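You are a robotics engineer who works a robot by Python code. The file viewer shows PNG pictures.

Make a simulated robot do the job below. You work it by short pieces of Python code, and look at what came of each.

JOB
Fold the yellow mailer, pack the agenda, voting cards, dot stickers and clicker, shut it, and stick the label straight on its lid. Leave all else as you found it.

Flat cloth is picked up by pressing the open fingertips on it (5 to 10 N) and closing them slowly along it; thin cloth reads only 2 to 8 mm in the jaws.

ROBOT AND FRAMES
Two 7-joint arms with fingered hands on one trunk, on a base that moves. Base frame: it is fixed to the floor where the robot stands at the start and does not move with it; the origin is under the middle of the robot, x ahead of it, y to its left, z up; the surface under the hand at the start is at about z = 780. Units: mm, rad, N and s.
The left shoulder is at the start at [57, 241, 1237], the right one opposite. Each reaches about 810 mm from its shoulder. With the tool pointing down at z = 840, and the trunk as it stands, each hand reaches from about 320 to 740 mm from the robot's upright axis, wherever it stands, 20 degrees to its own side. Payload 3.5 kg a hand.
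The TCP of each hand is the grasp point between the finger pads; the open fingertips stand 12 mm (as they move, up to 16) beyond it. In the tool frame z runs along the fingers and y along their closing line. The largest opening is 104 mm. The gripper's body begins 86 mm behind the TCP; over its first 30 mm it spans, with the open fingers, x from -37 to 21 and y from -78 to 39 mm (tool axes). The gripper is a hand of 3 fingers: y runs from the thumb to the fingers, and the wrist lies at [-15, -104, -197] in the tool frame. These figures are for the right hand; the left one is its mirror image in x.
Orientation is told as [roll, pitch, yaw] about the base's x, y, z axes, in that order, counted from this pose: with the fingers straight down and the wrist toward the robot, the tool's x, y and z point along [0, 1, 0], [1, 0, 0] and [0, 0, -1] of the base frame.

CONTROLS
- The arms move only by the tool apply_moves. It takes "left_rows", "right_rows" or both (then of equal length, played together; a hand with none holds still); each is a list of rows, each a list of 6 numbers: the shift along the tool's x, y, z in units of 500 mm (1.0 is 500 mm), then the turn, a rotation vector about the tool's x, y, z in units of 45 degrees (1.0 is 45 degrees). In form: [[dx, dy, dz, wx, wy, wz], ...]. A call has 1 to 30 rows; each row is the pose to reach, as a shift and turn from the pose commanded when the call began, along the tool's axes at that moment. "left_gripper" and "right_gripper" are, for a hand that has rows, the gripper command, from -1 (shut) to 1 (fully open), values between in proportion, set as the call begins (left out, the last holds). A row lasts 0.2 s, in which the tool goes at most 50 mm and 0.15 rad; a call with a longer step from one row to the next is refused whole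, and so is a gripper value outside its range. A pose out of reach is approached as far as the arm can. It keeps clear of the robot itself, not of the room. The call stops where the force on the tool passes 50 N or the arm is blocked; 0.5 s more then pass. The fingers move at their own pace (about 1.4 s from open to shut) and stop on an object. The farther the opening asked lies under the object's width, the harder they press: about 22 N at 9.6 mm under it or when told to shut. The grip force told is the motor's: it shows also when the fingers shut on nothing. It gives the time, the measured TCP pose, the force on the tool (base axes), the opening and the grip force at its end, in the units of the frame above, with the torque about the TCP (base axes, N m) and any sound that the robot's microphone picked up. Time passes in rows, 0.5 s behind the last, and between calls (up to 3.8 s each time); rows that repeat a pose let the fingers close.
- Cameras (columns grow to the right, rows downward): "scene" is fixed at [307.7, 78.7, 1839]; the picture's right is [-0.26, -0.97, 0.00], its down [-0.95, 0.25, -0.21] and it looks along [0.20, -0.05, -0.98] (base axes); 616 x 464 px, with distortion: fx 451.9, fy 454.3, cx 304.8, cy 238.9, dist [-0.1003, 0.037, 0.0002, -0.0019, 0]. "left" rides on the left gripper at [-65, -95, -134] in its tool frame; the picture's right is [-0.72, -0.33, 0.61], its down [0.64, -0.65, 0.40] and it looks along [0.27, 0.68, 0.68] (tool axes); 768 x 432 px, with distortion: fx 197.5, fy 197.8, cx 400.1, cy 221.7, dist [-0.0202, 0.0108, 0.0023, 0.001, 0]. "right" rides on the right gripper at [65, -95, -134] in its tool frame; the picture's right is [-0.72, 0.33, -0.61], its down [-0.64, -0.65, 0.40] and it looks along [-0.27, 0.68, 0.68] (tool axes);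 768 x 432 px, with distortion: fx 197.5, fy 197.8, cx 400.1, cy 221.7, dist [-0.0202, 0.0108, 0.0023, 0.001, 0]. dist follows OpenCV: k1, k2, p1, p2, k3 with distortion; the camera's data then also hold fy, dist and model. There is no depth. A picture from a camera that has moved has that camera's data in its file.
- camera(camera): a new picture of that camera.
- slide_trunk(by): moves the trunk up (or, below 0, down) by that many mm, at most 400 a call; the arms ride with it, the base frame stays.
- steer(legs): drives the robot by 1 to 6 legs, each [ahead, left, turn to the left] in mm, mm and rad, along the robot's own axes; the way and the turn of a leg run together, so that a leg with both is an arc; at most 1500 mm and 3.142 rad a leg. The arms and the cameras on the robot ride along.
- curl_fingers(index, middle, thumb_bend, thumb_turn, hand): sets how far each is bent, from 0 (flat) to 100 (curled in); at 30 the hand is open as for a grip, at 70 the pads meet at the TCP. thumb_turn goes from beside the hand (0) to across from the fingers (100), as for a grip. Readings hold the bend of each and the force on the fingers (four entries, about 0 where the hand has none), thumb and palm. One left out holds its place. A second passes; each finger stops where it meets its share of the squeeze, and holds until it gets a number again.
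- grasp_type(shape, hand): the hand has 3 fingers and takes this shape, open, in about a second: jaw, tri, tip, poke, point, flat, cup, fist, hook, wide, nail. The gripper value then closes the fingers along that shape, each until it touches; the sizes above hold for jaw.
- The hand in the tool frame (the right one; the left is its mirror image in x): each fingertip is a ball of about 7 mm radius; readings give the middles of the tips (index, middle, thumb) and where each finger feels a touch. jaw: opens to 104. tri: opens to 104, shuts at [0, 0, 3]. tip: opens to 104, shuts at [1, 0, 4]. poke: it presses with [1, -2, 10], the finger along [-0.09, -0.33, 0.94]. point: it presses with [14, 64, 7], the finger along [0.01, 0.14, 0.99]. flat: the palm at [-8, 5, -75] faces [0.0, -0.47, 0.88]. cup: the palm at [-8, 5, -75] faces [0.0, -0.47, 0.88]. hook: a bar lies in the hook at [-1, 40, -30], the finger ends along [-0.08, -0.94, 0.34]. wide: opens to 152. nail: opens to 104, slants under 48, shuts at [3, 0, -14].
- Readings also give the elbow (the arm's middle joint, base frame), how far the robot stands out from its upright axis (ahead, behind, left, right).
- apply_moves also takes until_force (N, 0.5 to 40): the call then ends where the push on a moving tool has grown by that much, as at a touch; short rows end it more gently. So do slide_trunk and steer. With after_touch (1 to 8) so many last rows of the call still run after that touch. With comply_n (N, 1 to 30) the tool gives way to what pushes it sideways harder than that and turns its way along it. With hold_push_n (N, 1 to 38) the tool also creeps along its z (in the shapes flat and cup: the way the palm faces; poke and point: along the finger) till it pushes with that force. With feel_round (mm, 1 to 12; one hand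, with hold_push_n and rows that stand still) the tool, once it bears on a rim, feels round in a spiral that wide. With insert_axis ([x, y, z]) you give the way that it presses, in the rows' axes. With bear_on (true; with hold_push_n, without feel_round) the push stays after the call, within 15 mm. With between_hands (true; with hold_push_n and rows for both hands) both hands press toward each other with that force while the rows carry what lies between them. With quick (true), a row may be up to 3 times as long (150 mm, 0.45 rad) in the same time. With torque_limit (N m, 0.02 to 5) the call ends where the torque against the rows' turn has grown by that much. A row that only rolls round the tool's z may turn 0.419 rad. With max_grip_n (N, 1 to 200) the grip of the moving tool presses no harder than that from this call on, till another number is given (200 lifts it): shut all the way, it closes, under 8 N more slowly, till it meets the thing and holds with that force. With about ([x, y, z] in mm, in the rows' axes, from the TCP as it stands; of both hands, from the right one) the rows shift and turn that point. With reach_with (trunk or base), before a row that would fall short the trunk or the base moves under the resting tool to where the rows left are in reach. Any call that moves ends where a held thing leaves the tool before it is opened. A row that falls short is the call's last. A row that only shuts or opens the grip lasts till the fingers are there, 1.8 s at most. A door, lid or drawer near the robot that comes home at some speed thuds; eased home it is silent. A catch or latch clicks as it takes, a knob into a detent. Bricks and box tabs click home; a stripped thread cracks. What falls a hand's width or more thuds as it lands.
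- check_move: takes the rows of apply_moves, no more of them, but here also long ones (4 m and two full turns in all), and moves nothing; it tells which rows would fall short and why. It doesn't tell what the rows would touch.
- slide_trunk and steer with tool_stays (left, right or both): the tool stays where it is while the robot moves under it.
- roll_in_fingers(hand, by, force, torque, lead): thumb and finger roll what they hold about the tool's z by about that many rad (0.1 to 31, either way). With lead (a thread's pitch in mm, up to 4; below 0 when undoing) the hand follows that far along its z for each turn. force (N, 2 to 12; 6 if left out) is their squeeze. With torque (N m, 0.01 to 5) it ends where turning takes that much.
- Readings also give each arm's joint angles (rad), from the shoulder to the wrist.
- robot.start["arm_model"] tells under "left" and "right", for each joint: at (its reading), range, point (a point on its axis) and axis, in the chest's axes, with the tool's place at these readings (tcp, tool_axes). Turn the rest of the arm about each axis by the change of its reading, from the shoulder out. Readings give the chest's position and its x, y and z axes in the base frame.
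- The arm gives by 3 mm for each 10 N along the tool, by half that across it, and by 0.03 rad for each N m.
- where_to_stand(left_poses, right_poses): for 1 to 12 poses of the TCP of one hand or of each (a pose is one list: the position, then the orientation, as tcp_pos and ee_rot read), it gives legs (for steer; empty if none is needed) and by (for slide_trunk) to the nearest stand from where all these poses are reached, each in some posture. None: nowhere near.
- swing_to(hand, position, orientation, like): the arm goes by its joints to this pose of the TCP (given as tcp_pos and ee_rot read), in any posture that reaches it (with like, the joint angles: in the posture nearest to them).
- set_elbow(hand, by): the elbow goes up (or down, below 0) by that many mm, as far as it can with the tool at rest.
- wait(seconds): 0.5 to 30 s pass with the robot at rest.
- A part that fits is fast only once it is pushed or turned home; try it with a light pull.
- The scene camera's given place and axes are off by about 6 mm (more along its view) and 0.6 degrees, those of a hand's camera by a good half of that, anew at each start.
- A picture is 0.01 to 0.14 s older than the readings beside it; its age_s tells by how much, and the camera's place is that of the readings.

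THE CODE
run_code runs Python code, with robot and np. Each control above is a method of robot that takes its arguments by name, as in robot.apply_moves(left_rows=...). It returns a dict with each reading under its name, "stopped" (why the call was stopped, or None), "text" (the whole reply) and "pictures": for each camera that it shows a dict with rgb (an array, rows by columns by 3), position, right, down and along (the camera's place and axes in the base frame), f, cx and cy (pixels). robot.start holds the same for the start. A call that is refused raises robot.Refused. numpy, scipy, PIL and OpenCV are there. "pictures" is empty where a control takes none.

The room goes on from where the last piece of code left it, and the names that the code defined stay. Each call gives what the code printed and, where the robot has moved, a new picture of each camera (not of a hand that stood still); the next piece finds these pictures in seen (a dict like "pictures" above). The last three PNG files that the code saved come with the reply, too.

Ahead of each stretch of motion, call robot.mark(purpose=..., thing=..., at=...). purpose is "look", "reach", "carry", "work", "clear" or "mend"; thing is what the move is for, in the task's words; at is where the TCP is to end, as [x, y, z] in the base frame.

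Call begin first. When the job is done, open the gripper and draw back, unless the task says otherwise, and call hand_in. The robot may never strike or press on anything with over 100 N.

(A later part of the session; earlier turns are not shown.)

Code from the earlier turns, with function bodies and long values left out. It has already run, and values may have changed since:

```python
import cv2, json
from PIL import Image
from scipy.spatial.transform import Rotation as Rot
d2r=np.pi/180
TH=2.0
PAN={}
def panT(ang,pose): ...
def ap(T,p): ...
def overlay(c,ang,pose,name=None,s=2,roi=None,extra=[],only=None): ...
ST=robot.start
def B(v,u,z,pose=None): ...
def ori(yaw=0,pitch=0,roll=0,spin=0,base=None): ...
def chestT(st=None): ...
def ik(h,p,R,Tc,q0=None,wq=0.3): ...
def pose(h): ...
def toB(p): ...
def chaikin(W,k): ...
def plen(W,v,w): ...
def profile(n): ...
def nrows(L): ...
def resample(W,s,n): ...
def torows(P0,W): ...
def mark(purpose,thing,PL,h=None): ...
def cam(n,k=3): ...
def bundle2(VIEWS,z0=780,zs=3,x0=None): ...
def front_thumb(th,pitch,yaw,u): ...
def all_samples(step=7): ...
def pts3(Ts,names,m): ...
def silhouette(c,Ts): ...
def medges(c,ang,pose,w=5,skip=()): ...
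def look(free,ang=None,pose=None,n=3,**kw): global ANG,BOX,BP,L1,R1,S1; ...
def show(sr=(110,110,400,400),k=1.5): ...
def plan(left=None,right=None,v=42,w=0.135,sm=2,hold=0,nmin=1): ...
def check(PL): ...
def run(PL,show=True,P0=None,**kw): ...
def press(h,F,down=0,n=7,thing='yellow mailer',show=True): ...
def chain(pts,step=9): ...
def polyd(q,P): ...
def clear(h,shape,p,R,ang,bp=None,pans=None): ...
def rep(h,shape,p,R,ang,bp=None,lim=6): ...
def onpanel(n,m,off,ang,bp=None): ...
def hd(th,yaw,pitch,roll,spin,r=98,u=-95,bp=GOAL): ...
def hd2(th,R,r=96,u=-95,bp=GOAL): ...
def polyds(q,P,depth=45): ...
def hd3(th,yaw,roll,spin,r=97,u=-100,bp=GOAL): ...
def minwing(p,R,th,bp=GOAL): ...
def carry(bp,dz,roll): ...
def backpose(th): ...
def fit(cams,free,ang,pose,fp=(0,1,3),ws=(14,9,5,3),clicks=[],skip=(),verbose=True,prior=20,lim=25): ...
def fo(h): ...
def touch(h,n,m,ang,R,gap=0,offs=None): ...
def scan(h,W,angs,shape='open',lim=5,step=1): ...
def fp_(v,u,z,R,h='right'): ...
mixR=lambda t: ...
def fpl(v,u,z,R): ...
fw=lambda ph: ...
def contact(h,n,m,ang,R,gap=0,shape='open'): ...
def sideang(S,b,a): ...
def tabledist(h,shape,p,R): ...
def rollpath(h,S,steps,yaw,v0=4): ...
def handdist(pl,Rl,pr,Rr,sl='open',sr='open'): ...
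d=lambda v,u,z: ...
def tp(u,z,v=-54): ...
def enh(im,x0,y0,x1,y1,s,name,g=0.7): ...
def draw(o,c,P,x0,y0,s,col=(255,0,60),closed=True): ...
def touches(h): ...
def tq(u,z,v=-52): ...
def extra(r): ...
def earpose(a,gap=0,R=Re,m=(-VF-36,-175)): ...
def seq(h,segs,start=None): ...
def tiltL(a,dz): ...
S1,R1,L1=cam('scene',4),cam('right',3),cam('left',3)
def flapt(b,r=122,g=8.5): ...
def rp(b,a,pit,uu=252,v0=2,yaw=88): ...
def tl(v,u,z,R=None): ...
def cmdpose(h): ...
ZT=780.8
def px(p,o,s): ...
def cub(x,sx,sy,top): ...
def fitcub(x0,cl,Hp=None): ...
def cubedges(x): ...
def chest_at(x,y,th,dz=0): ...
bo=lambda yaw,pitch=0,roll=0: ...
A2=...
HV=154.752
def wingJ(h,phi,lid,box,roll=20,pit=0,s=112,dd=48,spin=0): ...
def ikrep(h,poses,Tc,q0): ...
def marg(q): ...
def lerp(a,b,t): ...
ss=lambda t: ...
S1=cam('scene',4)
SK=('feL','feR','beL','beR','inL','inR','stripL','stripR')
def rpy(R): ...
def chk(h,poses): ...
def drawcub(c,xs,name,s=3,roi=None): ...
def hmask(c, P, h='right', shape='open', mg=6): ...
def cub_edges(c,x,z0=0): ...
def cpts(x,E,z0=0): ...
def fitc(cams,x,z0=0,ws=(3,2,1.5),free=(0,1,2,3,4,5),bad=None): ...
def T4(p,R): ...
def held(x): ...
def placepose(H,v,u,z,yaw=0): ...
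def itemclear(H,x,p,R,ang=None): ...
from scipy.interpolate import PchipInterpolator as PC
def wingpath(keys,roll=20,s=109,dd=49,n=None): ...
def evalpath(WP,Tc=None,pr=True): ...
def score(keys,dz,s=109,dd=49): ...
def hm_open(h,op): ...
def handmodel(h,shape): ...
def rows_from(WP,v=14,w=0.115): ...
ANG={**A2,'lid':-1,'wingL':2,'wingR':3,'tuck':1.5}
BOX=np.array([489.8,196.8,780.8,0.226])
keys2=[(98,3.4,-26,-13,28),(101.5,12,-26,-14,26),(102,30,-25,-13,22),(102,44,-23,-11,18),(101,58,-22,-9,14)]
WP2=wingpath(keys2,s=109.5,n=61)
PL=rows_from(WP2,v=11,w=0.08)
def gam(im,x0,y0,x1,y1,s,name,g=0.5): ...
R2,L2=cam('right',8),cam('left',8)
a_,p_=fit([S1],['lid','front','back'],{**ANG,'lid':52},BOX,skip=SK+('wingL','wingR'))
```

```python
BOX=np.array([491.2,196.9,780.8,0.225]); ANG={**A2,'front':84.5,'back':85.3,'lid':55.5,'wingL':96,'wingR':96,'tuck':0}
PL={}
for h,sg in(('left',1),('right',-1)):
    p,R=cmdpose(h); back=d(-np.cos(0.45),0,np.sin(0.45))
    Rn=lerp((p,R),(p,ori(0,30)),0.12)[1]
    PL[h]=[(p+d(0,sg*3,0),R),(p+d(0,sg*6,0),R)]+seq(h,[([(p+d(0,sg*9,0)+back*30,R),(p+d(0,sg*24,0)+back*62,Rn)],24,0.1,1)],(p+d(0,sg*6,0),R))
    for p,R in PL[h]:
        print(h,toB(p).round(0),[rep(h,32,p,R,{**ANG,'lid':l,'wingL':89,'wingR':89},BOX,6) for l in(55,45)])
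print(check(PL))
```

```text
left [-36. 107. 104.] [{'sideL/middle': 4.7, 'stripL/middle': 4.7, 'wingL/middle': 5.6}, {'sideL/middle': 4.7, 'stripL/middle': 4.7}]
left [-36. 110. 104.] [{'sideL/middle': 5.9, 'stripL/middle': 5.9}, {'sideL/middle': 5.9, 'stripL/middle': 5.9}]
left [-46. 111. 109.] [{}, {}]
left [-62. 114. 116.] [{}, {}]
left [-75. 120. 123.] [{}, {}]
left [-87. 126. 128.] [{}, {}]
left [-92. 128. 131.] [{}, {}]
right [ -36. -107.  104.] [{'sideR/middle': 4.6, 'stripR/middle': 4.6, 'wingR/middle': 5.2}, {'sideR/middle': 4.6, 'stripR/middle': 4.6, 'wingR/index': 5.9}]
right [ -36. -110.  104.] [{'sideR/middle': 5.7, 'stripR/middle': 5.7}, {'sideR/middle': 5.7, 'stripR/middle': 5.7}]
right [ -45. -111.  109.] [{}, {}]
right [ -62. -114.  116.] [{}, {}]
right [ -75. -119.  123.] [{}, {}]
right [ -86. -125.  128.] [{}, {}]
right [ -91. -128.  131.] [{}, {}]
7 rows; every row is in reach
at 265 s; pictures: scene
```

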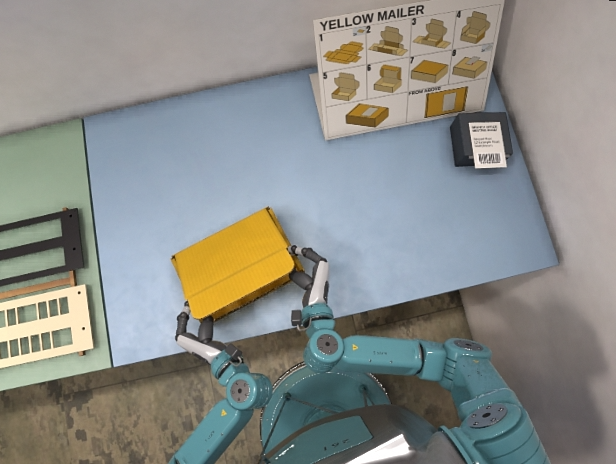

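```python
mark('clear','yellow mailer',PL,'right')
r=run(PL,left_gripper=-0.38,right_gripper=-0.58)
S1,R1,L1=cam('scene',4),cam('right',4),cam('left',4)
for l in (35,45,54):
    a_,p_=fit([S1,R1,L1],['lid','tuck'],{**ANG,'lid':l,'wingL':89,'wingR':89},BOX,skip=SK)
```

```text
t 267.4 stopped: None {}
  l box [-90.9 130.1 131.6] rot [-1.12  0.02  1.37] F [-0.8, 0.0, 0.2] T [0.0, 0.0, -0.03] open 33.1 grip 0.2 ff [0.0, 0.1, 0.0, 0.0, 0.0, 0.0] q [ 0.2   0.45 -1.07  2.24 -0.9  -1.6   2.59]
  r box [ -92.7 -127.7  132. ] rot [ 1.13  0.03 -0.92] F [0.2, 0.0, -0.6] T [0.02, -0.01, 0.01] open 30.0 grip 0.0 ff [0.1, 0.1, 0.0, 0.0, 0.0, 0.0] q [ 0.11  0.5  -0.95  2.27 -0.86 -1.43  2.54]
n [193, 60, 43] med 0.39 pose [490.37 196.19 780.8    0.22   0.     0.  ] {'lid': (25.7, 0.3), 'tuck': (6.3, 3.6)}
n [175, 49, 31] med 0.38 pose [490.42 196.05 780.8    0.22   0.     0.  ] {'lid': (42.2, 1.0), 'tuck': (25.0, 6.2)}
n [145, 49, 32] med 0.57 pose [490.18 196.19 780.8    0.23   0.     0.  ] {'lid': (63.1, 1.1), 'tuck': (5.6, 7.2)}
at 267 s; pictures: scene, right, left
```

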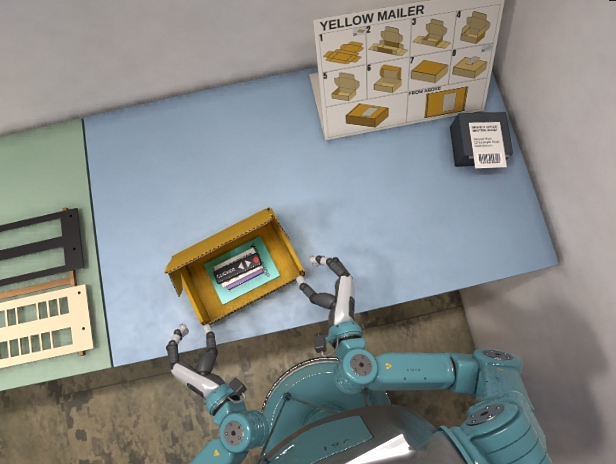

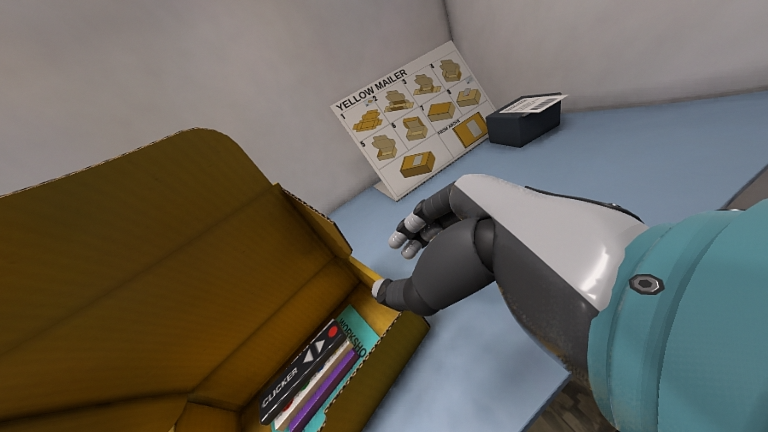

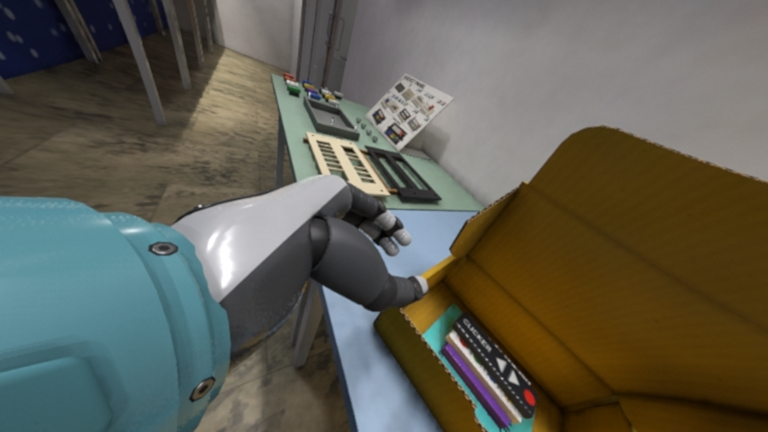

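```python
R2,L2=cam('right',8),cam('left',8)
for w in (75,85):
    a_,p_=fit([S1,R2,L2],['lid','tuck','wingL','wingR'],{**ANG,'lid':25,'wingL':w,'wingR':w},BOX,skip=SK)
gam(R2['rgb'],250,160,420,330,6,'a.png'); gam(L2['rgb'],390,160,560,330,6,'b.png'); overlay(R2,a_,p_,'c.png',3,(0,100,440,432));
```

```text
n [219, 87, 59] med 0.39 pose [490.47 196.32 780.8    0.22   0.     0.  ] {'lid': (26.7, 0.5), 'tuck': (-5.3, 2.3), 'wingL': (80.4, 0.4), 'wingR': (80.8, 0.3)}
n [216, 86, 61] med 0.38 pose [490.46 196.37 780.8    0.22   0.     0.  ] {'lid': (26.8, 0.4), 'tuck': (-5.5, 2.1), 'wingL': (80.5, 0.4), 'wingR': (80.7, 0.3)}
at 267 s; pictures: a.png, b.png, c.png
```

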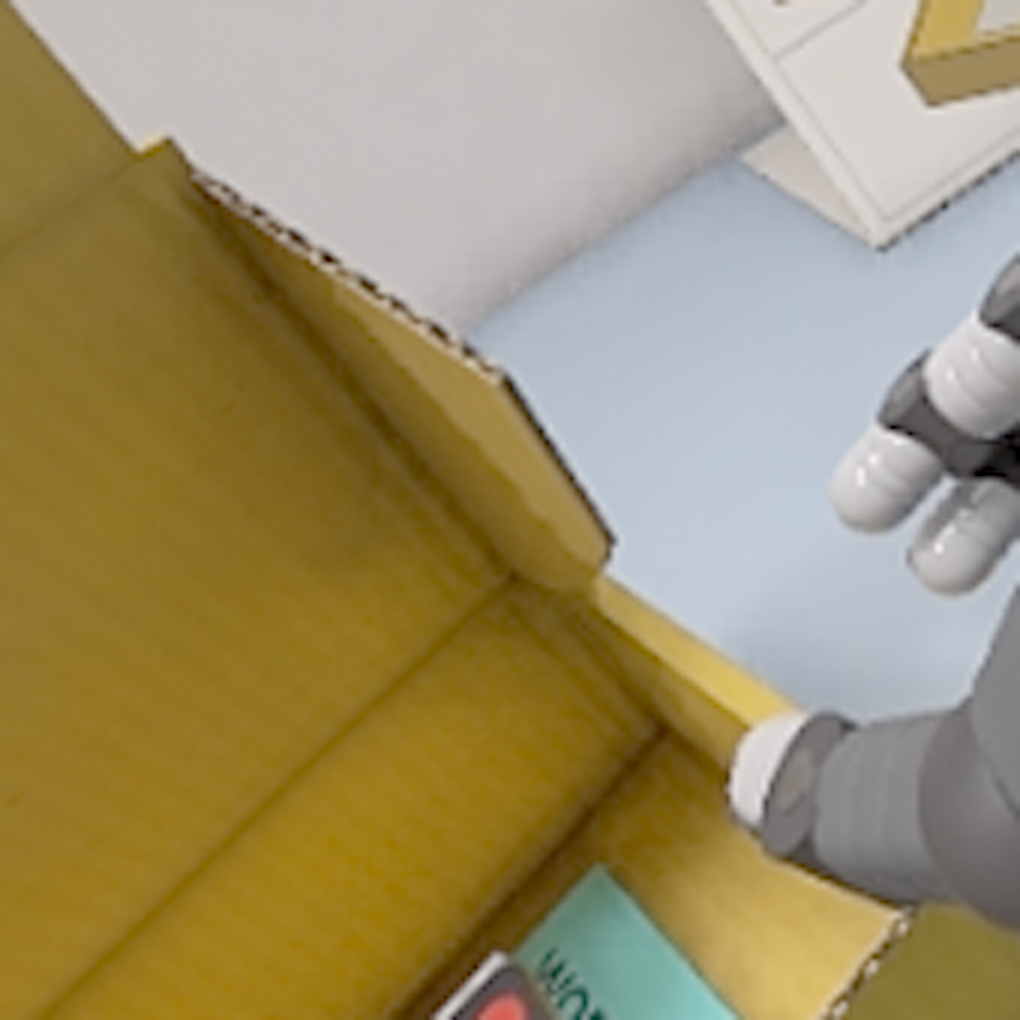

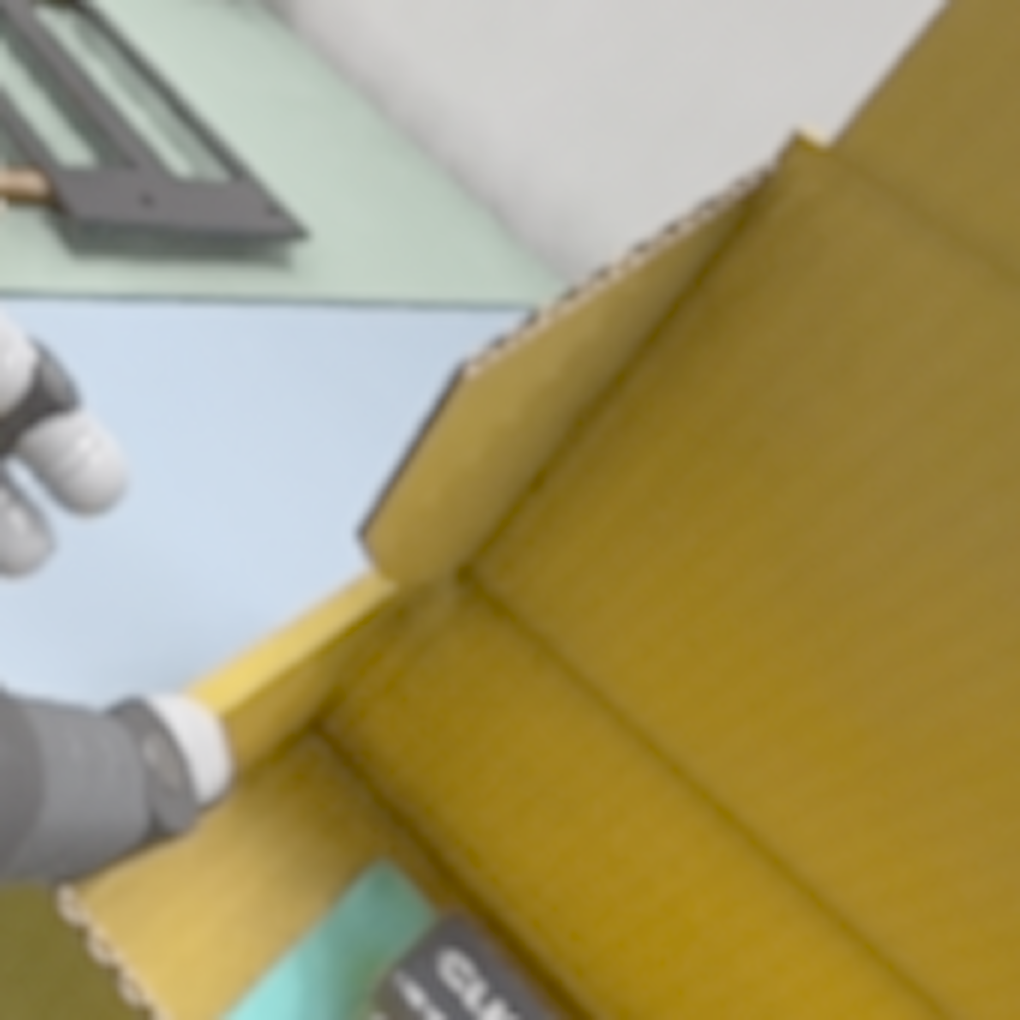

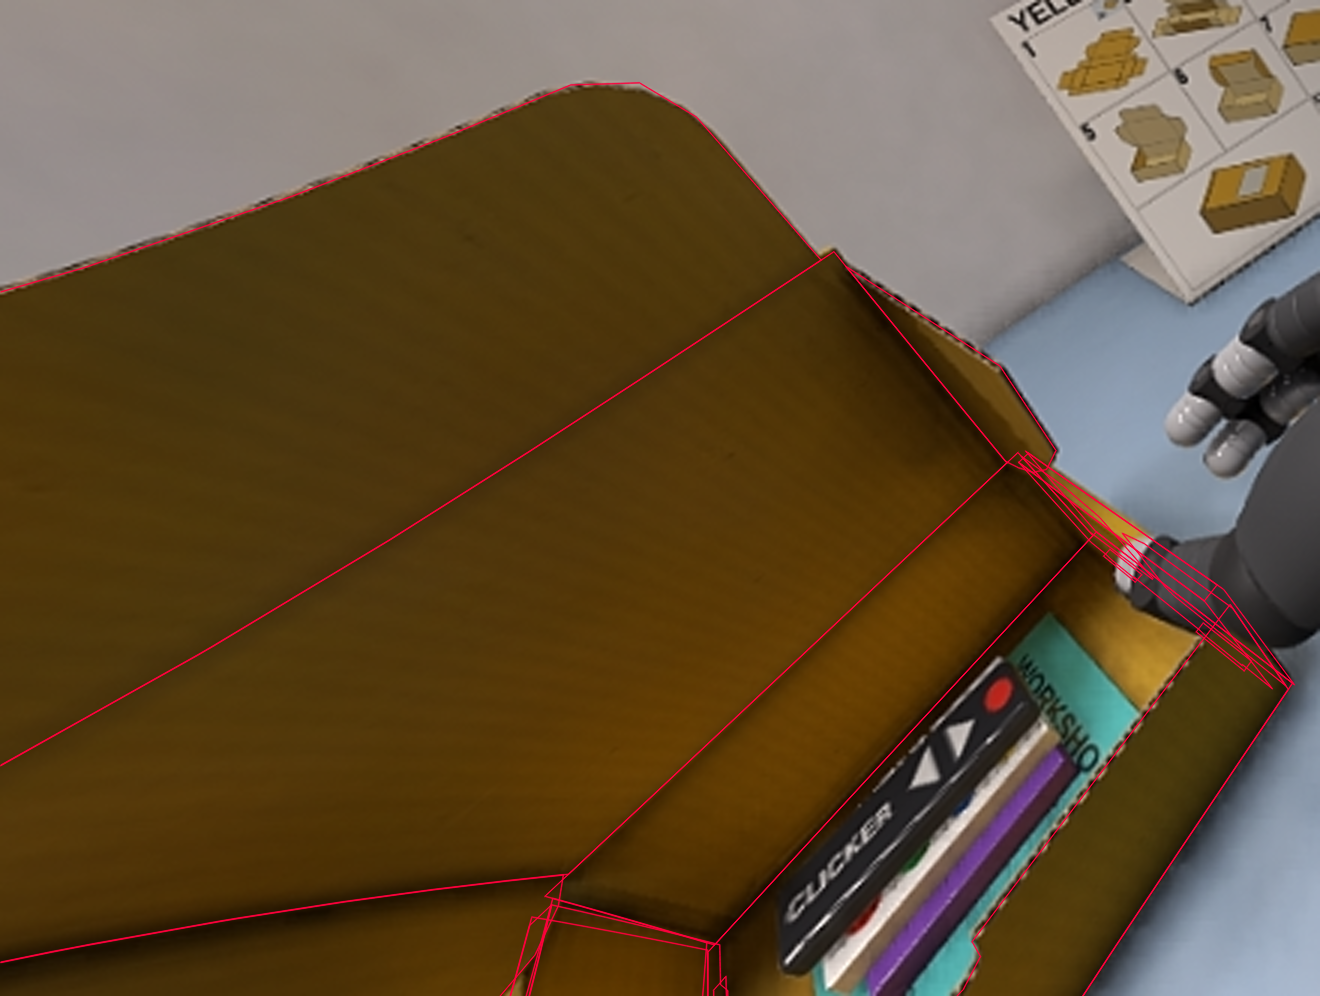

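```python
BOX=np.array([490.5,196.4,780.8,0.224]); ANG={**A2,'front':84.5,'back':85.3,'lid':26,'wingL':80.5,'wingR':80.5,'tuck':0}
print(PAN['front']['poly'].round(1).tolist(),PAN['back']['poly'].round(1).tolist(),PAN['tuck']['poly'].round(1).tolist(),TH)
Ts=panT(ANG,BOX); Hh=toB(ap(Ts['lid'],[HV,0,1])); Cc=toB(ap(Ts['lid'],[PAN['lid']['poly'][1,0],0,1])); fw=PAN['front']['poly']; Wt=toB(ap(Ts['front'],[fw[:,0].min(),0,1])); print(Hh,Cc,Wt)
gam(R2['rgb'],270,300,440,432,6,'a.png'); gam(L2['rgb'],360,290,540,432,6,'b.png')
```

```text
[[-79.4, -120.0], [-79.4, 120.0], [-155.7, 120.0], [-155.7, 10.9], [-147.8, 7.9], [-144.8, 0.0], [-147.8, -7.9], [-155.7, -10.9], [-155.7, -120.0]] [[79.4, -120.0], [154.8, -120.0], [154.8, 120.0], [79.4, 120.0]] [[307.5, -107.1], [359.1, -107.1], [371.0, -102.2], [376.0, -90.3], [376.0, 90.3], [371.0, 102.2], [359.1, 107.1], [307.5, 107.1]] 2.0
[85.54  0.   76.14] [ 30.04   0.   218.47] [-86.68   0.    77.03]
at 267 s; pictures: a.png, b.png
```

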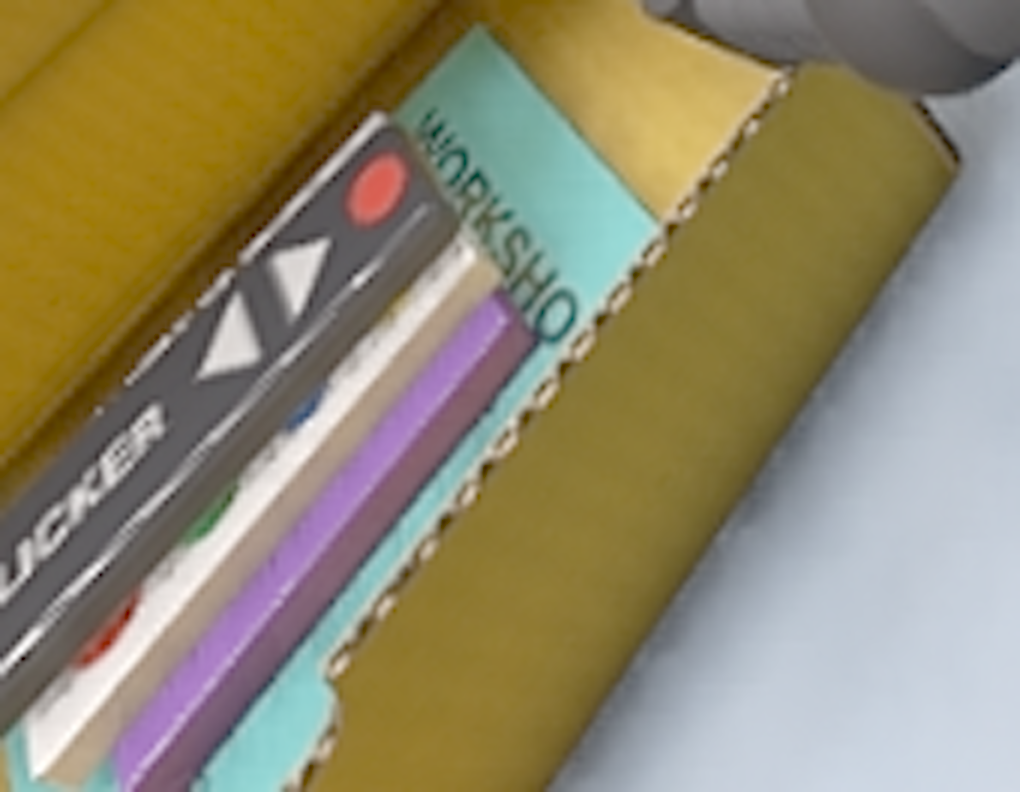

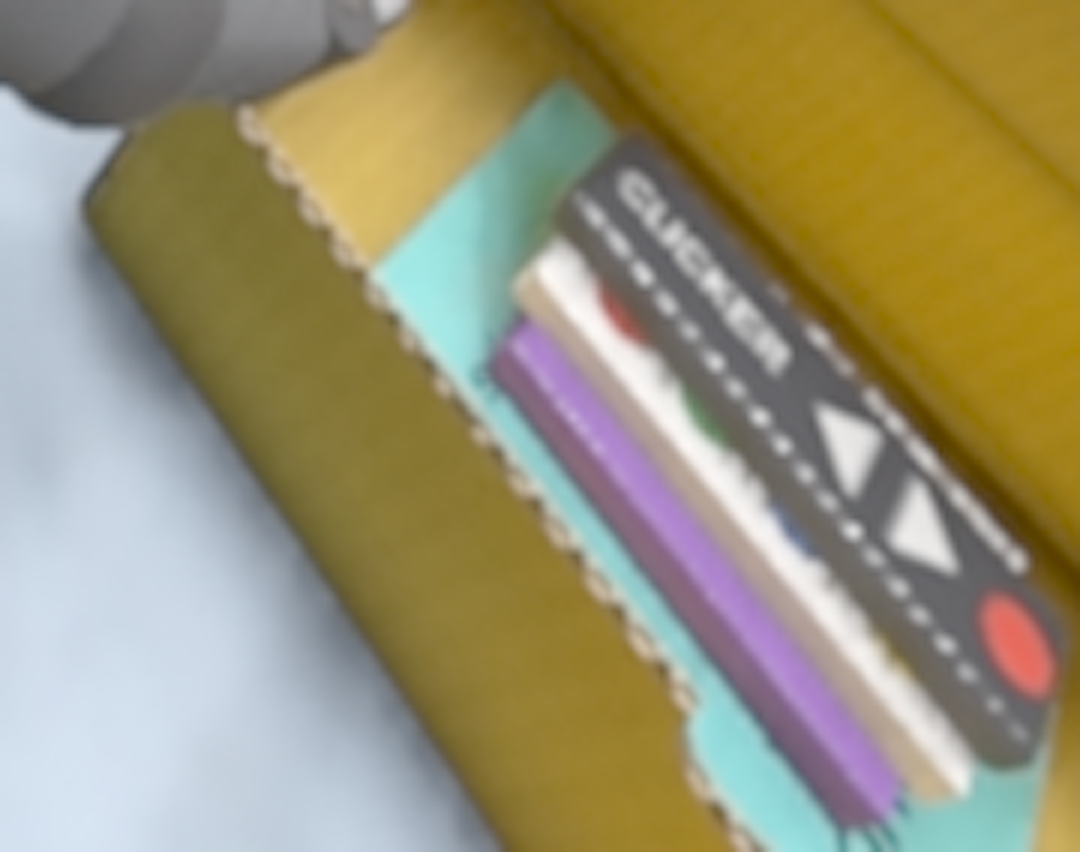

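```python
import math,time
LL,LT=152.8,68.5; H2=np.array([85.5,76.1]); W0=np.array([-79.4,1.]); W1=np.array([-86.7,76.5])
def chain2(th,ph,b=0):
    e=(94.7-th)*d2r; e2=e-ph*d2r; H=H2+[b,0]; l=np.array([-math.cos(e),math.sin(e)]); t=np.array([-math.cos(e2),math.sin(e2)])
    return H,H+LL*l,H+LL*l+LT*t,l,t,np.array([l[1],-l[0]]),np.array([t[1],-t[0]])
def hand2(op):
    S,N=handmodel('right',op); k=np.isin(N,['thumb','middle','palm']); return S[k][:,1:],N[k]
def tip2(op): return np.array([-(8+51*op/104),2.5])
def place2(Pt,pit,op):
    S,N=hand2(op); q=S[:,:2]-tip2(op); c,s=math.cos(pit*d2r),math.sin(pit*d2r)
    return np.c_[Pt[0]+c*q[:,0]+s*q[:,1],Pt[1]+s*q[:,0]-c*q[:,1]],S[:,2]
def sim(path,op,mu=0.9,tf=0.06,kk=1.0,model='lin',stop=1.0,th0=26,thm=56,T=None,err=(0,0),log=14,phm0=0):
    # path rows: (v,z,pitch) of thumb tip
    dt=4e-4; n=len(path); sub=260; x=np.array([th0*d2r,phm0*0.52*d2r,0.]); w=np.zeros(3); I=np.array([4e-4,3e-5,0.3]); mx=[thm*d2r,phm0*d2r]; rest=[x[0],x[1]]; out=[]
    S,N=hand2(op); q=S[:,:2]-tip2(op); rad=S[:,2]*1e-3; ft=np.zeros(len(S)); fw=np.zeros(2); ff=0.; fb=0.; Pp=None
    for i in range(n-1):
      for j in range(sub):
        a=path[i]+(path[i+1]-path[i])*j/sub; c,s=math.cos(a[2]*d2r),math.sin(a[2]*d2r)
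        P=np.c_[a[0]+err[0]+c*q[:,0]+s*q[:,1],a[1]+err[1]+s*q[:,0]-c*q[:,1]]*1e-3; V=np.zeros_like(P) if Pp is None else (P-Pp)/dt; Pp=P
        H,C,Tp,l,t,nl,nt=chain2(x[0]/d2r,x[1]/d2r,x[2]*1e3); H=H*1e-3;C=C*1e-3;Tp=Tp*1e-3; Q=np.zeros(3); Fh=np.zeros(2)
        def jac(p,on): 
            r=p-H; r2=p-C; return np.array([[-r[1],-r2[1]*on,1.],[r[0],r2[0]*on,0.]])
        s1=np.clip((P-H)@l,0,LL*1e-3); s2=np.clip((P-C)@t,0,LT*1e-3); c1=H+s1[:,None]*l; c2=C+s2[:,None]*t
        d1=np.hypot(*(P-c1).T); d2_=np.hypot(*(P-c2).T); on=d2_<d1; dd_=np.where(on,d2_,d1); pen=rad+1.3e-3-dd_; act=np.nonzero(pen>0)[0]; ft[pen<=0]=0; info=[]
        for k in act:
            cp=c2[k] if on[k] else c1[k]; nn=(cp-P[k])/dd_[k]; tt=np.array([-nn[1],nn[0]]); J=jac(cp,on[k]); rel=V[k]-J@w
            kn=2000/max(1,len(act))**.5; Fn=max(0,kn*pen[k]+2*rel@nn); ft[k]=np.clip(ft[k]+kn*dt*(rel@tt),-mu*Fn,mu*Fn); F=Fn*nn+ft[k]*tt; Q+=J.T@F; Fh+=F; info.append((N[k][0],'T' if on[k] else 'L',int(1e3*(s2[k] if on[k] else s1[k]))))
        A=(W0+[x[2]*1e3,0])*1e-3; Bq=(W1+[x[2]*1e3,0])*1e-3; wd=(Bq-A)/np.linalg.norm(Bq-A)
        for m in(0,1):
            if m==0: cp=C+np.clip((Bq-C)@t,0,LT*1e-3)*t; o=Bq
            else: cp=Tp; o=A+np.clip((Tp-A)@wd,0,0.0755)*wd
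            dv=cp-o; D=math.hypot(*dv)
            if D<2.6e-3:
                nn=dv/D; tt=np.array([-nn[1],nn[0]]); J=jac(cp,1); J[0,2]=0; rel=-J@w; Fn=max(0,6000*(2.6e-3-D)+2*rel@nn); fw[m]=np.clip(fw[m]+4000*dt*(rel@tt),-.45*Fn,.45*Fn); Q+=J.T@(Fn*nn+fw[m]*tt); info.append('wall%d'%m)
            else: fw[m]=0
        for m,k0 in((0,0.26*kk),(1,0.25*kk)):
            if model=='lin': mx[m]=max(mx[m],x[m]); Q[m]-=k0*(x[m]-0.5*mx[m])
            else: rest[m]=max(rest[m],x[m]-0.75); Q[m]-=k0*(x[m]-rest[m]) if m==0 else min(0.19*kk,3*k0*(x[m]-rest[m]))
        if x[0]>95*d2r: Q[0]-=30*(x[0]-95*d2r)
        ff=np.clip(ff+8*dt*w[0],-tf,tf); Q[0]-=ff
        Nn=max(0,2.7-Fh[1]); fb=np.clip(fb+5000*dt*w[2],-.45*Nn,.45*Nn); Q[2]-=fb+max(0,2000*(x[2]-stop*1e-3))
        Q-=w*np.array([0.01,0.002,5]); w+=Q/I*dt; x+=w*dt
      if (i+1)%max(1,(n//log))==0 or i==n-2: out.append('%2d th%3.0f ph%4.0f b%5.1f F%s %s'%(i+1,x[0]/d2r,x[1]/d2r,x[2]*1e3,Fh.round(1),info[:2]+info[-1:] if len(info)>2 else info))
    return out
def thumbpt(th,ph,a,gap=0):
    H,C,Tp,l,t,nl,nt=chain2(th,ph); return C+a*t+(8.6+gap)*nt
K=np.array([(26,0,56,0,3),(42,6,56,0,-0.3),(58,24,55,5,-0.6),(63,55,54,20,-1),(63,85,53,36,-1.6),(65,101,52,44,-2),(71,100,52,44,-2)],float)
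f=PC(np.arange(len(K)),K); path=np.array([[*thumbpt(k[0],k[1],k[2],k[4]),k[3]] for k in f(np.linspace(0,len(K)-1,25))])
t0=time.time()
for mu,tf in((1.0,0.03),(0.6,0.08),(0.6,0.02)):
    print(mu,tf); print('\n'.join(sim(path,70,mu,tf,log=12)))
print(time.time()-t0)
```

```text
1.0 0.03
 2 th 33 ph   6 b -0.1 F[-0.4  0.1] [('t', 'T', 55)]
 4 th 41 ph  10 b -0.1 F[-0.6 -0. ] [('t', 'T', 55)]
 6 th 51 ph  15 b -0.2 F[-0.8 -0.2] [('t', 'T', 55)]
 8 th 60 ph  19 b -0.1 F[-0.6 -0.6] [('t', 'T', 53)]
10 th 64 ph  29 b  0.1 F[ 0.7 -1.3] [('t', 'T', 51)]
12 th 66 ph  45 b  0.4 F[ 1.9 -1.6] [('t', 'T', 48)]
14 th 67 ph  62 b  1.4 F[ 2.7 -1.8] [('t', 'T', 46)]
16 th 67 ph  78 b  1.7 F[ 3.4 -1.9] [('t', 'T', 44)]
18 th 67 ph  90 b  2.0 F[ 4.1 -2. ] [('t', 'T', 43)]
20 th 69 ph  96 b  2.2 F[ 4.5 -2. ] [('t', 'T', 42)]
22 th 71 ph  96 b  2.2 F[ 4.5 -1.9] [('t', 'T', 42)]
24 th 75 ph  95 b  2.3 F[ 4.5 -1.6] [('t', 'T', 42)]
0.6 0.08
 2 th 31 ph  11 b -0.1 F[-0.5 -0.1] [('t', 'T', 55)]
 4 th 39 ph  15 b -0.1 F[-0.7 -0.2] [('t', 'T', 56)]
 6 th 49 ph  20 b -0.2 F[-0.8 -0.5] [('t', 'T', 56)]
 8 th 58 ph  24 b -0.1 F[-0.7 -0.8] [('t', 'T', 54)]
10 th 63 ph  33 b  0.1 F[ 0.3 -1.4] [('t', 'T', 52)]
12 th 65 ph  48 b  0.3 F[ 1.5 -1.8] [('t', 'T', 49)]
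14 th 66 ph  64 b  1.2 F[ 2.4 -2. ] [('t', 'T', 47)]
16 th 66 ph  79 b  1.5 F[ 3.1 -2.1] [('t', 'T', 46)]
18 th 67 ph  91 b  1.8 F[ 3.8 -2.3] [('t', 'T', 44)]
20 th 68 ph  97 b  2.0 F[ 4.2 -2.3] [('t', 'T', 44)]
22 th 71 ph  96 b  2.1 F[ 4.3 -2.2] [('t', 'T', 44)]
24 th 74 ph  95 b  2.1 F[ 4.3 -1.9] [('t', 'T', 43)]
0.6 0.02
 2 th 33 ph   5 b -0.0 F[-0.3 -0. ] [('t', 'T', 55)]
 4 th 41 ph  10 b -0.1 F[-0.4 -0.1] [('t', 'T', 56)]
 6 th 51 ph  14 b -0.1 F[-0.6 -0.3] [('t', 'T', 55)]
 8 th 60 ph  19 b -0.1 F[-0.4 -0.7] [('t', 'T', 54)]
10 th 65 ph  28 b  0.1 F[ 0.7 -1.2] [('t', 'T', 51)]
12 th 71 ph  28 b  0.2 F[ 0.9 -1.3] [('t', 'T', 42)]
14 th 77 ph  25 b  0.2 F[ 1.1 -1.4] [('t', 'T', 30)]
16 th 81 ph  21 b  0.2 F[ 1.2 -1.5] [('t', 'T', 18)]
18 th 84 ph  18 b  0.2 F[ 1.2 -1.6] [('t', 'T', 8)]
20 th 87 ph  16 b  0.3 F[ 1.3 -1.6] [('t', 'T', 3)]
22 th 89 ph  16 b  0.1 F[ 0.7 -1.5] [('t', 'T', 3)]
24 th 92 ph  12 b -0.2 F[-1. -3.] [('t', 'T', 4), 'wall0']
8.6150803565979
at 267 s; pictures: none, as the robot has not moved
```

```python
OP=70
K=np.array([(26,0,58,18,2),(42,7,57.5,16,-0.3),(60,21,55,18,-0.6),(68,50,51,28,-1.2),(67,82,47.5,40,-1.9),(66,101,45.5,46,-2.3),(72,100,45.5,44,-2.3)],float)
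f=PC(np.arange(len(K)),K); KK=f(np.linspace(0,len(K)-1,25)); path=np.array([[*thumbpt(k[0],k[1],k[2],k[4]),k[3]] for k in KK])
fin=np.array([path[-1],(-80,97,32),(-88,96,15),(-92,93,3),(-94,90,-5)],float); g_=PC(np.arange(len(fin)),fin)(np.linspace(0,len(fin)-1,13))[1:]
print(path.round(0).tolist())
for mu,tf,e in((1.0,0.06,(0,0)),(0.8,0.03,(-3,-3)),(0.8,0.1,(3,3))):
    print(mu,tf,e); print('\n'.join(sim(np.r_[path,g_],OP,mu,tf,log=18,err=e)))
def Rpose(a,u=5,op=OP):
    R=ori(0,a[2]); return B(a[0],u,a[1])-R@np.r_[0,tip2(op)],R
```

```text
[[19.0, 276.0, 18.0], [4.0, 271.0, 17.0], [-11.0, 264.0, 16.0], [-27.0, 255.0, 16.0], [-41.0, 245.0, 16.0], [-56.0, 232.0, 16.0], [-71.0, 216.0, 17.0], [-83.0, 199.0, 17.0], [-92.0, 184.0, 18.0], [-97.0, 170.0, 20.0], [-101.0, 154.0, 22.0], [-102.0, 141.0, 25.0], [-101.0, 131.0, 28.0], [-97.0, 125.0, 31.0], [-93.0, 120.0, 34.0], [-88.0, 115.0, 38.0], [-83.0, 112.0, 40.0], [-78.0, 110.0, 42.0], [-74.0, 109.0, 44.0], [-70.0, 108.0, 45.0], [-68.0, 108.0, 46.0], [-69.0, 107.0, 46.0], [-69.0, 103.0, 46.0], [-70.0, 98.0, 45.0], [-72.0, 92.0, 44.0]]
1.0 0.06 (0, 0)
 2 th 32 ph   9 b -0.1 F[-0.5  0.1] [('t', 'T', 57)]
 4 th 40 ph  13 b -0.1 F[-0.7 -0. ] [('t', 'T', 57)]
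 6 th 50 ph  17 b -0.2 F[-0.9 -0.3] [('t', 'T', 56)]
 8 th 60 ph  22 b -0.1 F[-0.8 -0.7] [('t', 'T', 55)]
10 th 66 ph  31 b  0.1 F[ 0.4 -1.3] [('t', 'T', 52)]
12 th 69 ph  47 b  0.3 F[ 1.7 -1.6] [('t', 'T', 49)]
14 th 69 ph  63 b  1.4 F[ 2.7 -1.7] [('t', 'T', 47)]
16 th 68 ph  78 b  2.0 F[ 3.8 -1.4] [('t', 'T', 45)]
18 th 68 ph  91 b  2.3 F[ 4.4 -1.4] [('t', 'T', 44)]
20 th 67 ph  98 b  2.4 F[ 4.6 -1.5] [('t', 'T', 43)]
22 th 69 ph  98 b  2.3 F[ 4.4 -2.2] [('t', 'T', 44)]
24 th 73 ph  97 b  2.3 F[ 4.4 -1.9] [('t', 'T', 43)]
26 th 72 ph  89 b  2.3 F[ 3.8 -1.2] [('t', 'T', 44)]
28 th 72 ph  88 b  1.6 F[0. 0.] ['wall1']
30 th 75 ph  88 b  1.9 F[ 2.4 -6.5] [('m', 'L', 101), 'wall1']
32 th 83 ph  87 b  2.0 F[ 3.4 -5.3] [('m', 'L', 97), 'wall1']
34 th 90 ph  84 b  2.0 F[ 3.3 -4.1] [('m', 'L', 96), 'wall1']
36 th 95 ph  81 b  1.8 F[ 1.6 -4.6] [('m', 'L', 97), 'wall1']
0.8 0.03 (-3, -3)
 2 th 34 ph   7 b -0.1 F[-0.4  0. ] [('t', 'T', 56)]
 4 th 42 ph  11 b -0.1 F[-0.6 -0.1] [('t', 'T', 57)]
 6 th 52 ph  16 b -0.1 F[-0.7 -0.3] [('t', 'T', 57)]
 8 th 62 ph  19 b -0.1 F[-0.7 -0.6] [('t', 'T', 55)]
10 th 68 ph  28 b  0.1 F[ 0.4 -1.2] [('t', 'T', 53)]
12 th 71 ph  43 b  0.3 F[ 1.7 -1.4] [('t', 'T', 50)]
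14 th 71 ph  59 b  1.5 F[ 2.9 -1.4] [('t', 'T', 47)]
16 th 70 ph  75 b  1.9 F[ 3.6 -1.4] [('t', 'T', 46)]
18 th 69 ph  88 b  2.1 F[ 4.1 -1.5] [('t', 'T', 45)]
20 th 68 ph  95 b  2.2 F[ 4.4 -1.5] [('t', 'T', 44)]
22 th 70 ph  95 b  2.2 F[ 4.2 -1.8] [('t', 'T', 44)]
24 th 74 ph  93 b  2.2 F[ 4.2 -1.6] [('t', 'T', 44)]
26 th 74 ph  88 b  1.7 F[ 0.8 -0.1] [('t', 'T', 44), 'wall1']
28 th 74 ph  88 b  1.6 F[0. 0.] ['wall1']
30 th 77 ph  88 b  1.9 F[ 2.1 -5.6] [('m', 'L', 103), 'wall1']
32 th 85 ph  87 b  1.9 F[ 2.4 -4.4] [('m', 'L', 99), 'wall1']
34 th 92 ph  83 b  1.9 F[ 2.  -3.4] [('m', 'L', 99), 'wall1']
36 th 96 ph  80 b  1.5 F[-0.2 -8.1] [('m', 'L', 100), 'wall1']
0.8 0.1 (3, 3)
 2 th 30 ph  13 b -0.1 F[-0.6  0. ] [('t', 'T', 59)]
 4 th 38 ph  17 b -0.2 F[-0.8 -0.2] [('t', 'T', 58)]
 6 th 48 ph  21 b -0.2 F[-0.9 -0.5] [('t', 'T', 57)]
 8 th 57 ph  27 b -0.1 F[-0.7 -0.9] [('t', 'T', 55)]
10 th 64 ph  37 b  0.1 F[ 0.4 -1.5] [('t', 'T', 52)]
12 th 67 ph  52 b  0.3 F[ 1.5 -1.8] [('t', 'T', 49)]
14 th 67 ph  67 b  1.2 F[ 2.5 -2. ] [('t', 'T', 47)]
16 th 66 ph  82 b  1.7 F[ 3.5 -1.9] [('t', 'T', 45)]
18 th 66 ph  94 b  2.2 F[ 4.4 -1.6] [('t', 'T', 44)]
20 th 65 ph 100 b  2.5 F[ 4.8 -1.4] [('t', 'T', 44)]
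22 th 67 ph 101 b  2.4 F[ 4.4 -2.5] [('t', 'T', 44)]
24 th 71 ph 100 b  2.4 F[ 4.5 -2.3] [('t', 'T', 44)]
26 th 71 ph  92 b  2.3 F[ 3.8 -1.5] [('t', 'T', 44)]
28 th 71 ph  88 b  1.9 F[ 0.5 -1.1] [('t', 'T', 45), 'wall0', 'wall1']
30 th 72 ph  79 b  2.3 F[ 4.  -4.4] [('m', 'L', 100), ('t', 'T', 46)]
32 th 81 ph  58 b  2.1 F[ 2.9 -3.6] [('m', 'L', 95), ('t', 'T', 30)]
34 th 88 ph  44 b  1.8 F[ 1.5 -5.6] [('m', 'L', 94), 'wall0']
36 th 91 ph  26 b  1.7 F[  0.1 -13.3] [('m', 'L', 94), 'wall0']
at 267 s; pictures: none, as the robot has not moved
```

```python
Tc=chestT(); qL=np.array(ST['left_joint angles']); res=[]
RP=[Rpose(a) for a in np.r_[path,g_][::3]]
angs=[{**ANG,'lid':k[0],'tuck':k[1],'wingL':86,'wingR':86} for k in KK[::3]]
nb=-panT(ANG,BOX)['back'][:3,2]
def Lstop(yaw,pit,roll,u,op,z=63,gap=0.5):
    R=ori(yaw,pit,roll); yf=7+52*op/104; offs=[np.array([-6,yf,3.7]),np.array([11,yf,3.7])]
    Tb=panT(ANG,BOX)['back']; c=ap(Tb,[79.4+z,u,-0.3]); o=min(offs,key=lambda o:(R@o)@nb)
    return c+nb*(7+gap)-R@o,R
for yaw in(-50,-65,-80):
  for pit in(0,15,30):
    for roll in(-12,0,12):
      for u,op in((35,104),(55,104),(55,50),(75,30)):
        p,R=Lstop(yaw,pit,roll,u,op); S,N=handmodel('left',op); Wp=p+S[:,:3]@R.T; far=S[:,2]<-12
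        far|=N=='thumb'; c=99
        for an in (angs[0],angs[2],angs[5]):
            Ts=panT(an,BOX)
            for n in('lid','tuck','wingL','back','sideL','stripL'): c=min(c,(polyd(PAN[n]['poly'],ap(np.linalg.inv(Ts[n]),Wp[far]))-S[far,3]).min())
        c=min(c,(Wp[:,2]-ZT-S[:,3]).min())
        if c<3: continue
        q,e,el,wr=ik('left',p,R,Tc,[1.0,0.5,-0.5,1.0,1.2,-1.2,-0.8]); hd=min(handdist(p,R,a,b,op,OP)[0] for a,b in RP)
        res.append((yaw,pit,roll,u,op,round(c,1),round(e,1),round(marg(q),2),hd,q.round(1)))
for x in res:
    if x[6]<1 and x[8]>20: print(x)
```

```text
(-65, 0, -12, 55, 104, np.float64(4.1), np.float64(0.0), 0.68, 91.5, array([ 1.1,  0.3, -0.8,  0.8,  1.4, -1.2, -0.8]))
at 267 s; pictures: none, as the robot has not moved
```

```python
def Lrep(p,R,op):
    S,N=handmodel('left',op); Wp=p+S[:,:3]@R.T; far=(S[:,2]<-12)|(N=='thumb'); o={}
    for an in (angs[0],angs[2],angs[5]):
        Ts=panT(an,BOX)
        for n in('lid','tuck','wingL','back','sideL','stripL'):
            dd_=polyd(PAN[n]['poly'],ap(np.linalg.inv(Ts[n]),Wp))-S[:,3]
            for k in set(N[far]):
                v=dd_[far&(N==k)].min()
                if v<o.get(k,(25,))[0]: o[str(k)]=(round(float(v)),n)
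    return o
for yaw,pit,roll,u,op in[(-65,0,-12,55,104),(-55,0,-12,60,104),(-50,0,-5,62,104),(-50,-8,-8,60,104),(-45,0,-10,70,104),(-60,10,-15,50,104),(-70,10,-12,45,104),(-60,0,-15,48,104),(-40,-10,-10,72,104)]:
    p,R=Lstop(yaw,pit,roll,u,op); q,e,el,wr=ik('left',p,R,Tc,[1.0,0.5,-0.5,1.0,1.2,-1.2,-0.8]); hd=min(handdist(p,R,a,b,op,OP)[0] for a,b in RP)
    print(yaw,pit,roll,u,op,toB(p).round(0),toB(p+R@[15,-104,-197]).round(0),Lrep(p,R,op),round(e,1),q.round(1),hd,'turn',round(np.degrees(np.linalg.norm(Rot.from_matrix(pose('left')[1].T@R).as_rotvec()))))
```

```text
-65 0 -12 55 104 [ 74. 111.  65.] [ 81. 229. 255.] {'middle': (20, 'back'), 'thumb': (13, 'lid'), 'index': (4, 'lid'), 'palm': (15, 'lid')} 0.0 [ 1.1  0.3 -0.8  0.8  1.4 -1.2 -0.8] 91.5 turn 137
-55 0 -12 60 104 [ 65. 112.  65.] [ 51. 229. 255.] {'middle': (18, 'back'), 'thumb': (9, 'wingL'), 'index': (4, 'lid'), 'palm': (7, 'wingL')} 0.0 [ 1.   0.4 -0.8  1.1  1.3 -1.1 -0.5] 92.4 turn 128
-50 0 -5 62 104 [ 60. 111.  66.] [ 18. 212. 261.] {'middle': (16, 'back'), 'thumb': (-1, 'wingL'), 'index': (1, 'lid'), 'palm': (-8, 'wingL')} 0.0 [ 0.9  0.4 -0.8  1.3  1.1 -1.1 -0.3] 83.8 turn 126
-50 -8 -8 60 104 [ 61. 109.  74.] [ 44. 194. 280.] {'middle': (18, 'back'), 'thumb': (-7, 'lid'), 'index': (4, 'lid'), 'palm': (2, 'wingL'), 'wrist': (22, 'wingL')} 0.0 [ 1.1  0.4 -1.   1.2  1.2 -1.2 -0.2] 89.0 turn 128
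-45 0 -10 70 104 [ 56. 116.  66.] [ 17. 225. 257.] {'middle': (15, 'lid'), 'thumb': (9, 'wingL'), 'index': (2, 'lid'), 'palm': (-1, 'lid')} 0.0 [ 0.9  0.4 -0.8  1.3  1.1 -1.1 -0.2] 87.7 turn 120
-60 10 -15 50 104 [ 70. 104.  55.] [ 59. 253. 220.] {'middle': (18, 'back'), 'thumb': (15, 'stripL'), 'index': (3, 'lid'), 'palm': (6, 'lid')} 0.0 [ 0.9  0.3 -0.7  0.9  1.5 -1.1 -0.8] 90.7 turn 128
-70 10 -12 45 104 [ 80. 102.  55.] [ 86. 248. 224.] {'middle': (19, 'lid'), 'thumb': (15, 'stripL'), 'index': (3, 'lid'), 'palm': (13, 'wingL')} 0.0 [ 1.1  0.2 -0.7  0.7  1.5 -1.2 -1.1] 88.6 turn 137
-60 0 -15 48 104 [ 70. 102.  65.] [ 74. 225. 252.] {'middle': (19, 'lid'), 'thumb': (6, 'wingL'), 'index': (5, 'lid'), 'palm': (13, 'wingL')} 0.0 [ 1.1  0.3 -0.8  0.9  1.4 -1.2 -0.7] 90.0 turn 132
-40 -10 -10 72 104 [ 53. 114.  76.] [ 32. 196. 282.] {'middle': (16, 'lid'), 'thumb': (-4, 'lid'), 'index': (5, 'lid'), 'palm': (2, 'wingL'), 'wrist': (23, 'wingL')} 0.0 [ 1.   0.4 -1.   1.3  1.1 -1.2  0. ] 81.8 turn 120
at 267 s; pictures: none, as the robot has not moved
```

```python
UP=22
pS,RS=Lstop(-65,0,-12,55,104,gap=1.0)
pl,Rl=cmdpose('left'); pr,Rr=cmdpose('right')
mL=lambda t: lerp((pl,Rl),(pS,RS),t)[1]
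WLp=[(B(-75,190,150),mL(0.25)),(B(30,215,150),mL(0.7)),(B(88,150,125),RS),(pS+d(10,14,24),RS),(pS,RS)]
p1,R1_=Rpose(path[0],UP); mR=lambda t: lerp((pr,Rr),(p1,R1_),t)[1]
WRp=[(B(-95,-125,230),mR(0.45)),(B(-45,-75,315),mR(0.85)),(p1+d(6,-10,30),R1_),(p1,R1_)]
PL=plan(left=WLp,right=WRp,v=42,w=0.135); print(check(PL))
for (a,A),(p,R) in zip(PL['left'],PL['right']):
    f_=lambda o:{k:v for k,v in o.items()}
    print(toB(a).round(0),rep('left',104,a,A,ANG,BOX,12),toB(p).round(0),rep('right',OP,p,R,ANG,BOX,14),handdist(a,A,p,R,104,OP)[0])
FP=[Rpose(a,UP) for a in np.r_[path,g_]]
print(check({'right':PL['right'][::3]+FP[::2]}))
```

```text
21 rows; right hand would fall short: row 6, 7, 8, 9, 10, 11, 12, 13 (row 6: joint 4 at its end (1 is at the shoulder); short by 3.0 mm and 0.017 rad; another posture of the arm reaches the last pose; with reach_with the robot looks for a place from which the rows are in reach)
[-89. 136. 133.] {} [ -92. -127.  138.] {} 123.6
[-86. 148. 137.] {} [ -92. -127.  149.] {} 140.4
[-82. 161. 141.] {} [ -93. -127.  162.] {} 161.4
[-77. 172. 144.] {} [ -93. -126.  175.] {} 181.0
[-70. 181. 147.] {} [ -94. -126.  188.] {} 200.1
[-61. 188. 148.] {} [ -93. -124.  201.] {} 216.0
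[-50. 194. 149.] {} [ -92. -123.  214.] {} 231.6
[-38. 198. 150.] {} [ -89. -120.  227.] {} 245.1
[-26. 202. 150.] {} [ -85. -116.  240.] {} 257.6
[-13. 205. 150.] {} [ -80. -110.  253.] {} 268.0
[ -0. 206. 149.] {} [ -74. -104.  265.] {} 276.1
[ 12. 206. 149.] {} [-67. -97. 278.] {} 282.0
[ 24. 204. 147.] {} [-57. -87. 290.] {} 283.0
[ 36. 200. 145.] {} [-44. -76. 301.] {} 280.1
[ 48. 193. 142.] {} [-27. -61. 311.] {} 260.5
[ 59. 183. 138.] {} [ -6. -44. 317.] {} 231.6
[ 69. 170. 132.] {} [ 15. -27. 319.] {} 200.3
[ 80. 156. 124.] {} [ 36. -10. 319.] {'tuck/thumb': 13.9} 171.9
[ 86. 134. 103.] {} [ 56.   8. 316.] {'tuck/thumb': 13.0} 155.3
[ 80. 118.  77.] {'back/index': 5.3, 'lid/index': 5.3} [ 60.  19. 301.] {'tuck/thumb': 7.0} 149.3
[ 75. 111.  65.] {'back/index': 1.4, 'lid/index': 1.7} [ 58.  22. 292.] {'tuck/thumb': 2.1} 144.7
26 rows; right hand would fall short: row 3, 4, 5 (row 3: joint 4 at its end (1 is at the shoulder); short by 16.0 mm and 0.105 rad; another posture of the arm reaches the last pose; with reach_with the robot looks for a place from which the rows are in reach)
at 267 s; pictures: scene
```

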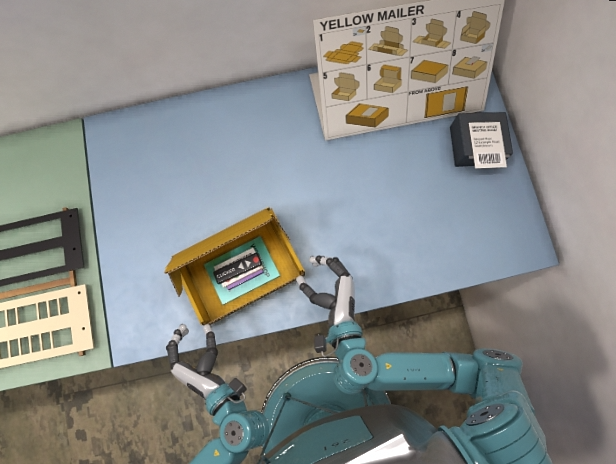

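```python
WRp=[(B(-55,-185,185),mR(0.3)),(B(35,-170,295),mR(0.75)),(p1+d(12,-50,24),R1_),(p1,R1_)]
PL=plan(left=WLp,right=WRp,v=42,w=0.135); print(check(PL))
for (a,A),(p,R) in zip(PL['left'],PL['right']):
    print(toB(a).round(0),rep('left',104,a,A,ANG,BOX,12),toB(p).round(0),rep('right',OP,p,R,ANG,BOX,16),handdist(a,A,p,R,104,OP)[0])
print(check({'right':PL['right'][::2]+FP[::2]}))
```

```text
21 rows; every row is in reach
[-89. 136. 133.] {} [ -89. -133.  137.] {} 128.8
[-86. 148. 137.] {} [ -82. -142.  146.] {} 155.8
[-82. 161. 141.] {} [ -75. -154.  156.] {} 188.5
[-77. 172. 144.] {} [ -67. -164.  167.] {} 217.9
[-70. 181. 147.] {} [ -58. -171.  179.] {} 244.7
[-61. 188. 148.] {} [ -49. -176.  192.] {} 265.7
[-50. 194. 149.] {} [ -38. -179.  205.] {} 284.2
[-38. 198. 150.] {} [ -27. -179.  219.] {} 299.7
[-26. 202. 150.] {} [ -16. -178.  233.] {} 312.9
[-13. 205. 150.] {} [  -4. -176.  248.] {} 324.3
[ -0. 206. 149.] {} [   8. -171.  262.] {} 330.5
[ 12. 206. 149.] {} [  19. -164.  275.] {} 333.4
[ 24. 204. 147.] {} [  30. -152.  286.] {} 325.0
[ 36. 200. 145.] {} [  40. -134.  296.] {'tuck/thumb': 12.7} 306.8
[ 48. 193. 142.] {} [  50. -111.  304.] {'tuck/thumb': 1.8} 281.4
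[ 59. 183. 138.] {} [ 56. -85. 307.] {'tuck/thumb': 6.5} 249.4
[ 69. 170. 132.] {} [ 62. -58. 310.] {'tuck/thumb': 12.3} 217.3
[ 80. 156. 124.] {} [ 65. -31. 310.] {'tuck/thumb': 15.6} 180.7
[ 86. 134. 103.] {} [ 65.  -5. 305.] {'tuck/thumb': 12.6} 153.2
[ 80. 118.  77.] {'back/index': 5.3, 'lid/index': 5.3} [ 60.  14. 296.] {'tuck/thumb': 5.4} 147.8
[ 75. 111.  65.] {'back/index': 1.4, 'lid/index': 1.7} [ 58.  22. 292.] {'tuck/thumb': 2.1} 144.7
30 rows; every row is in reach
at 267 s; pictures: scene
```

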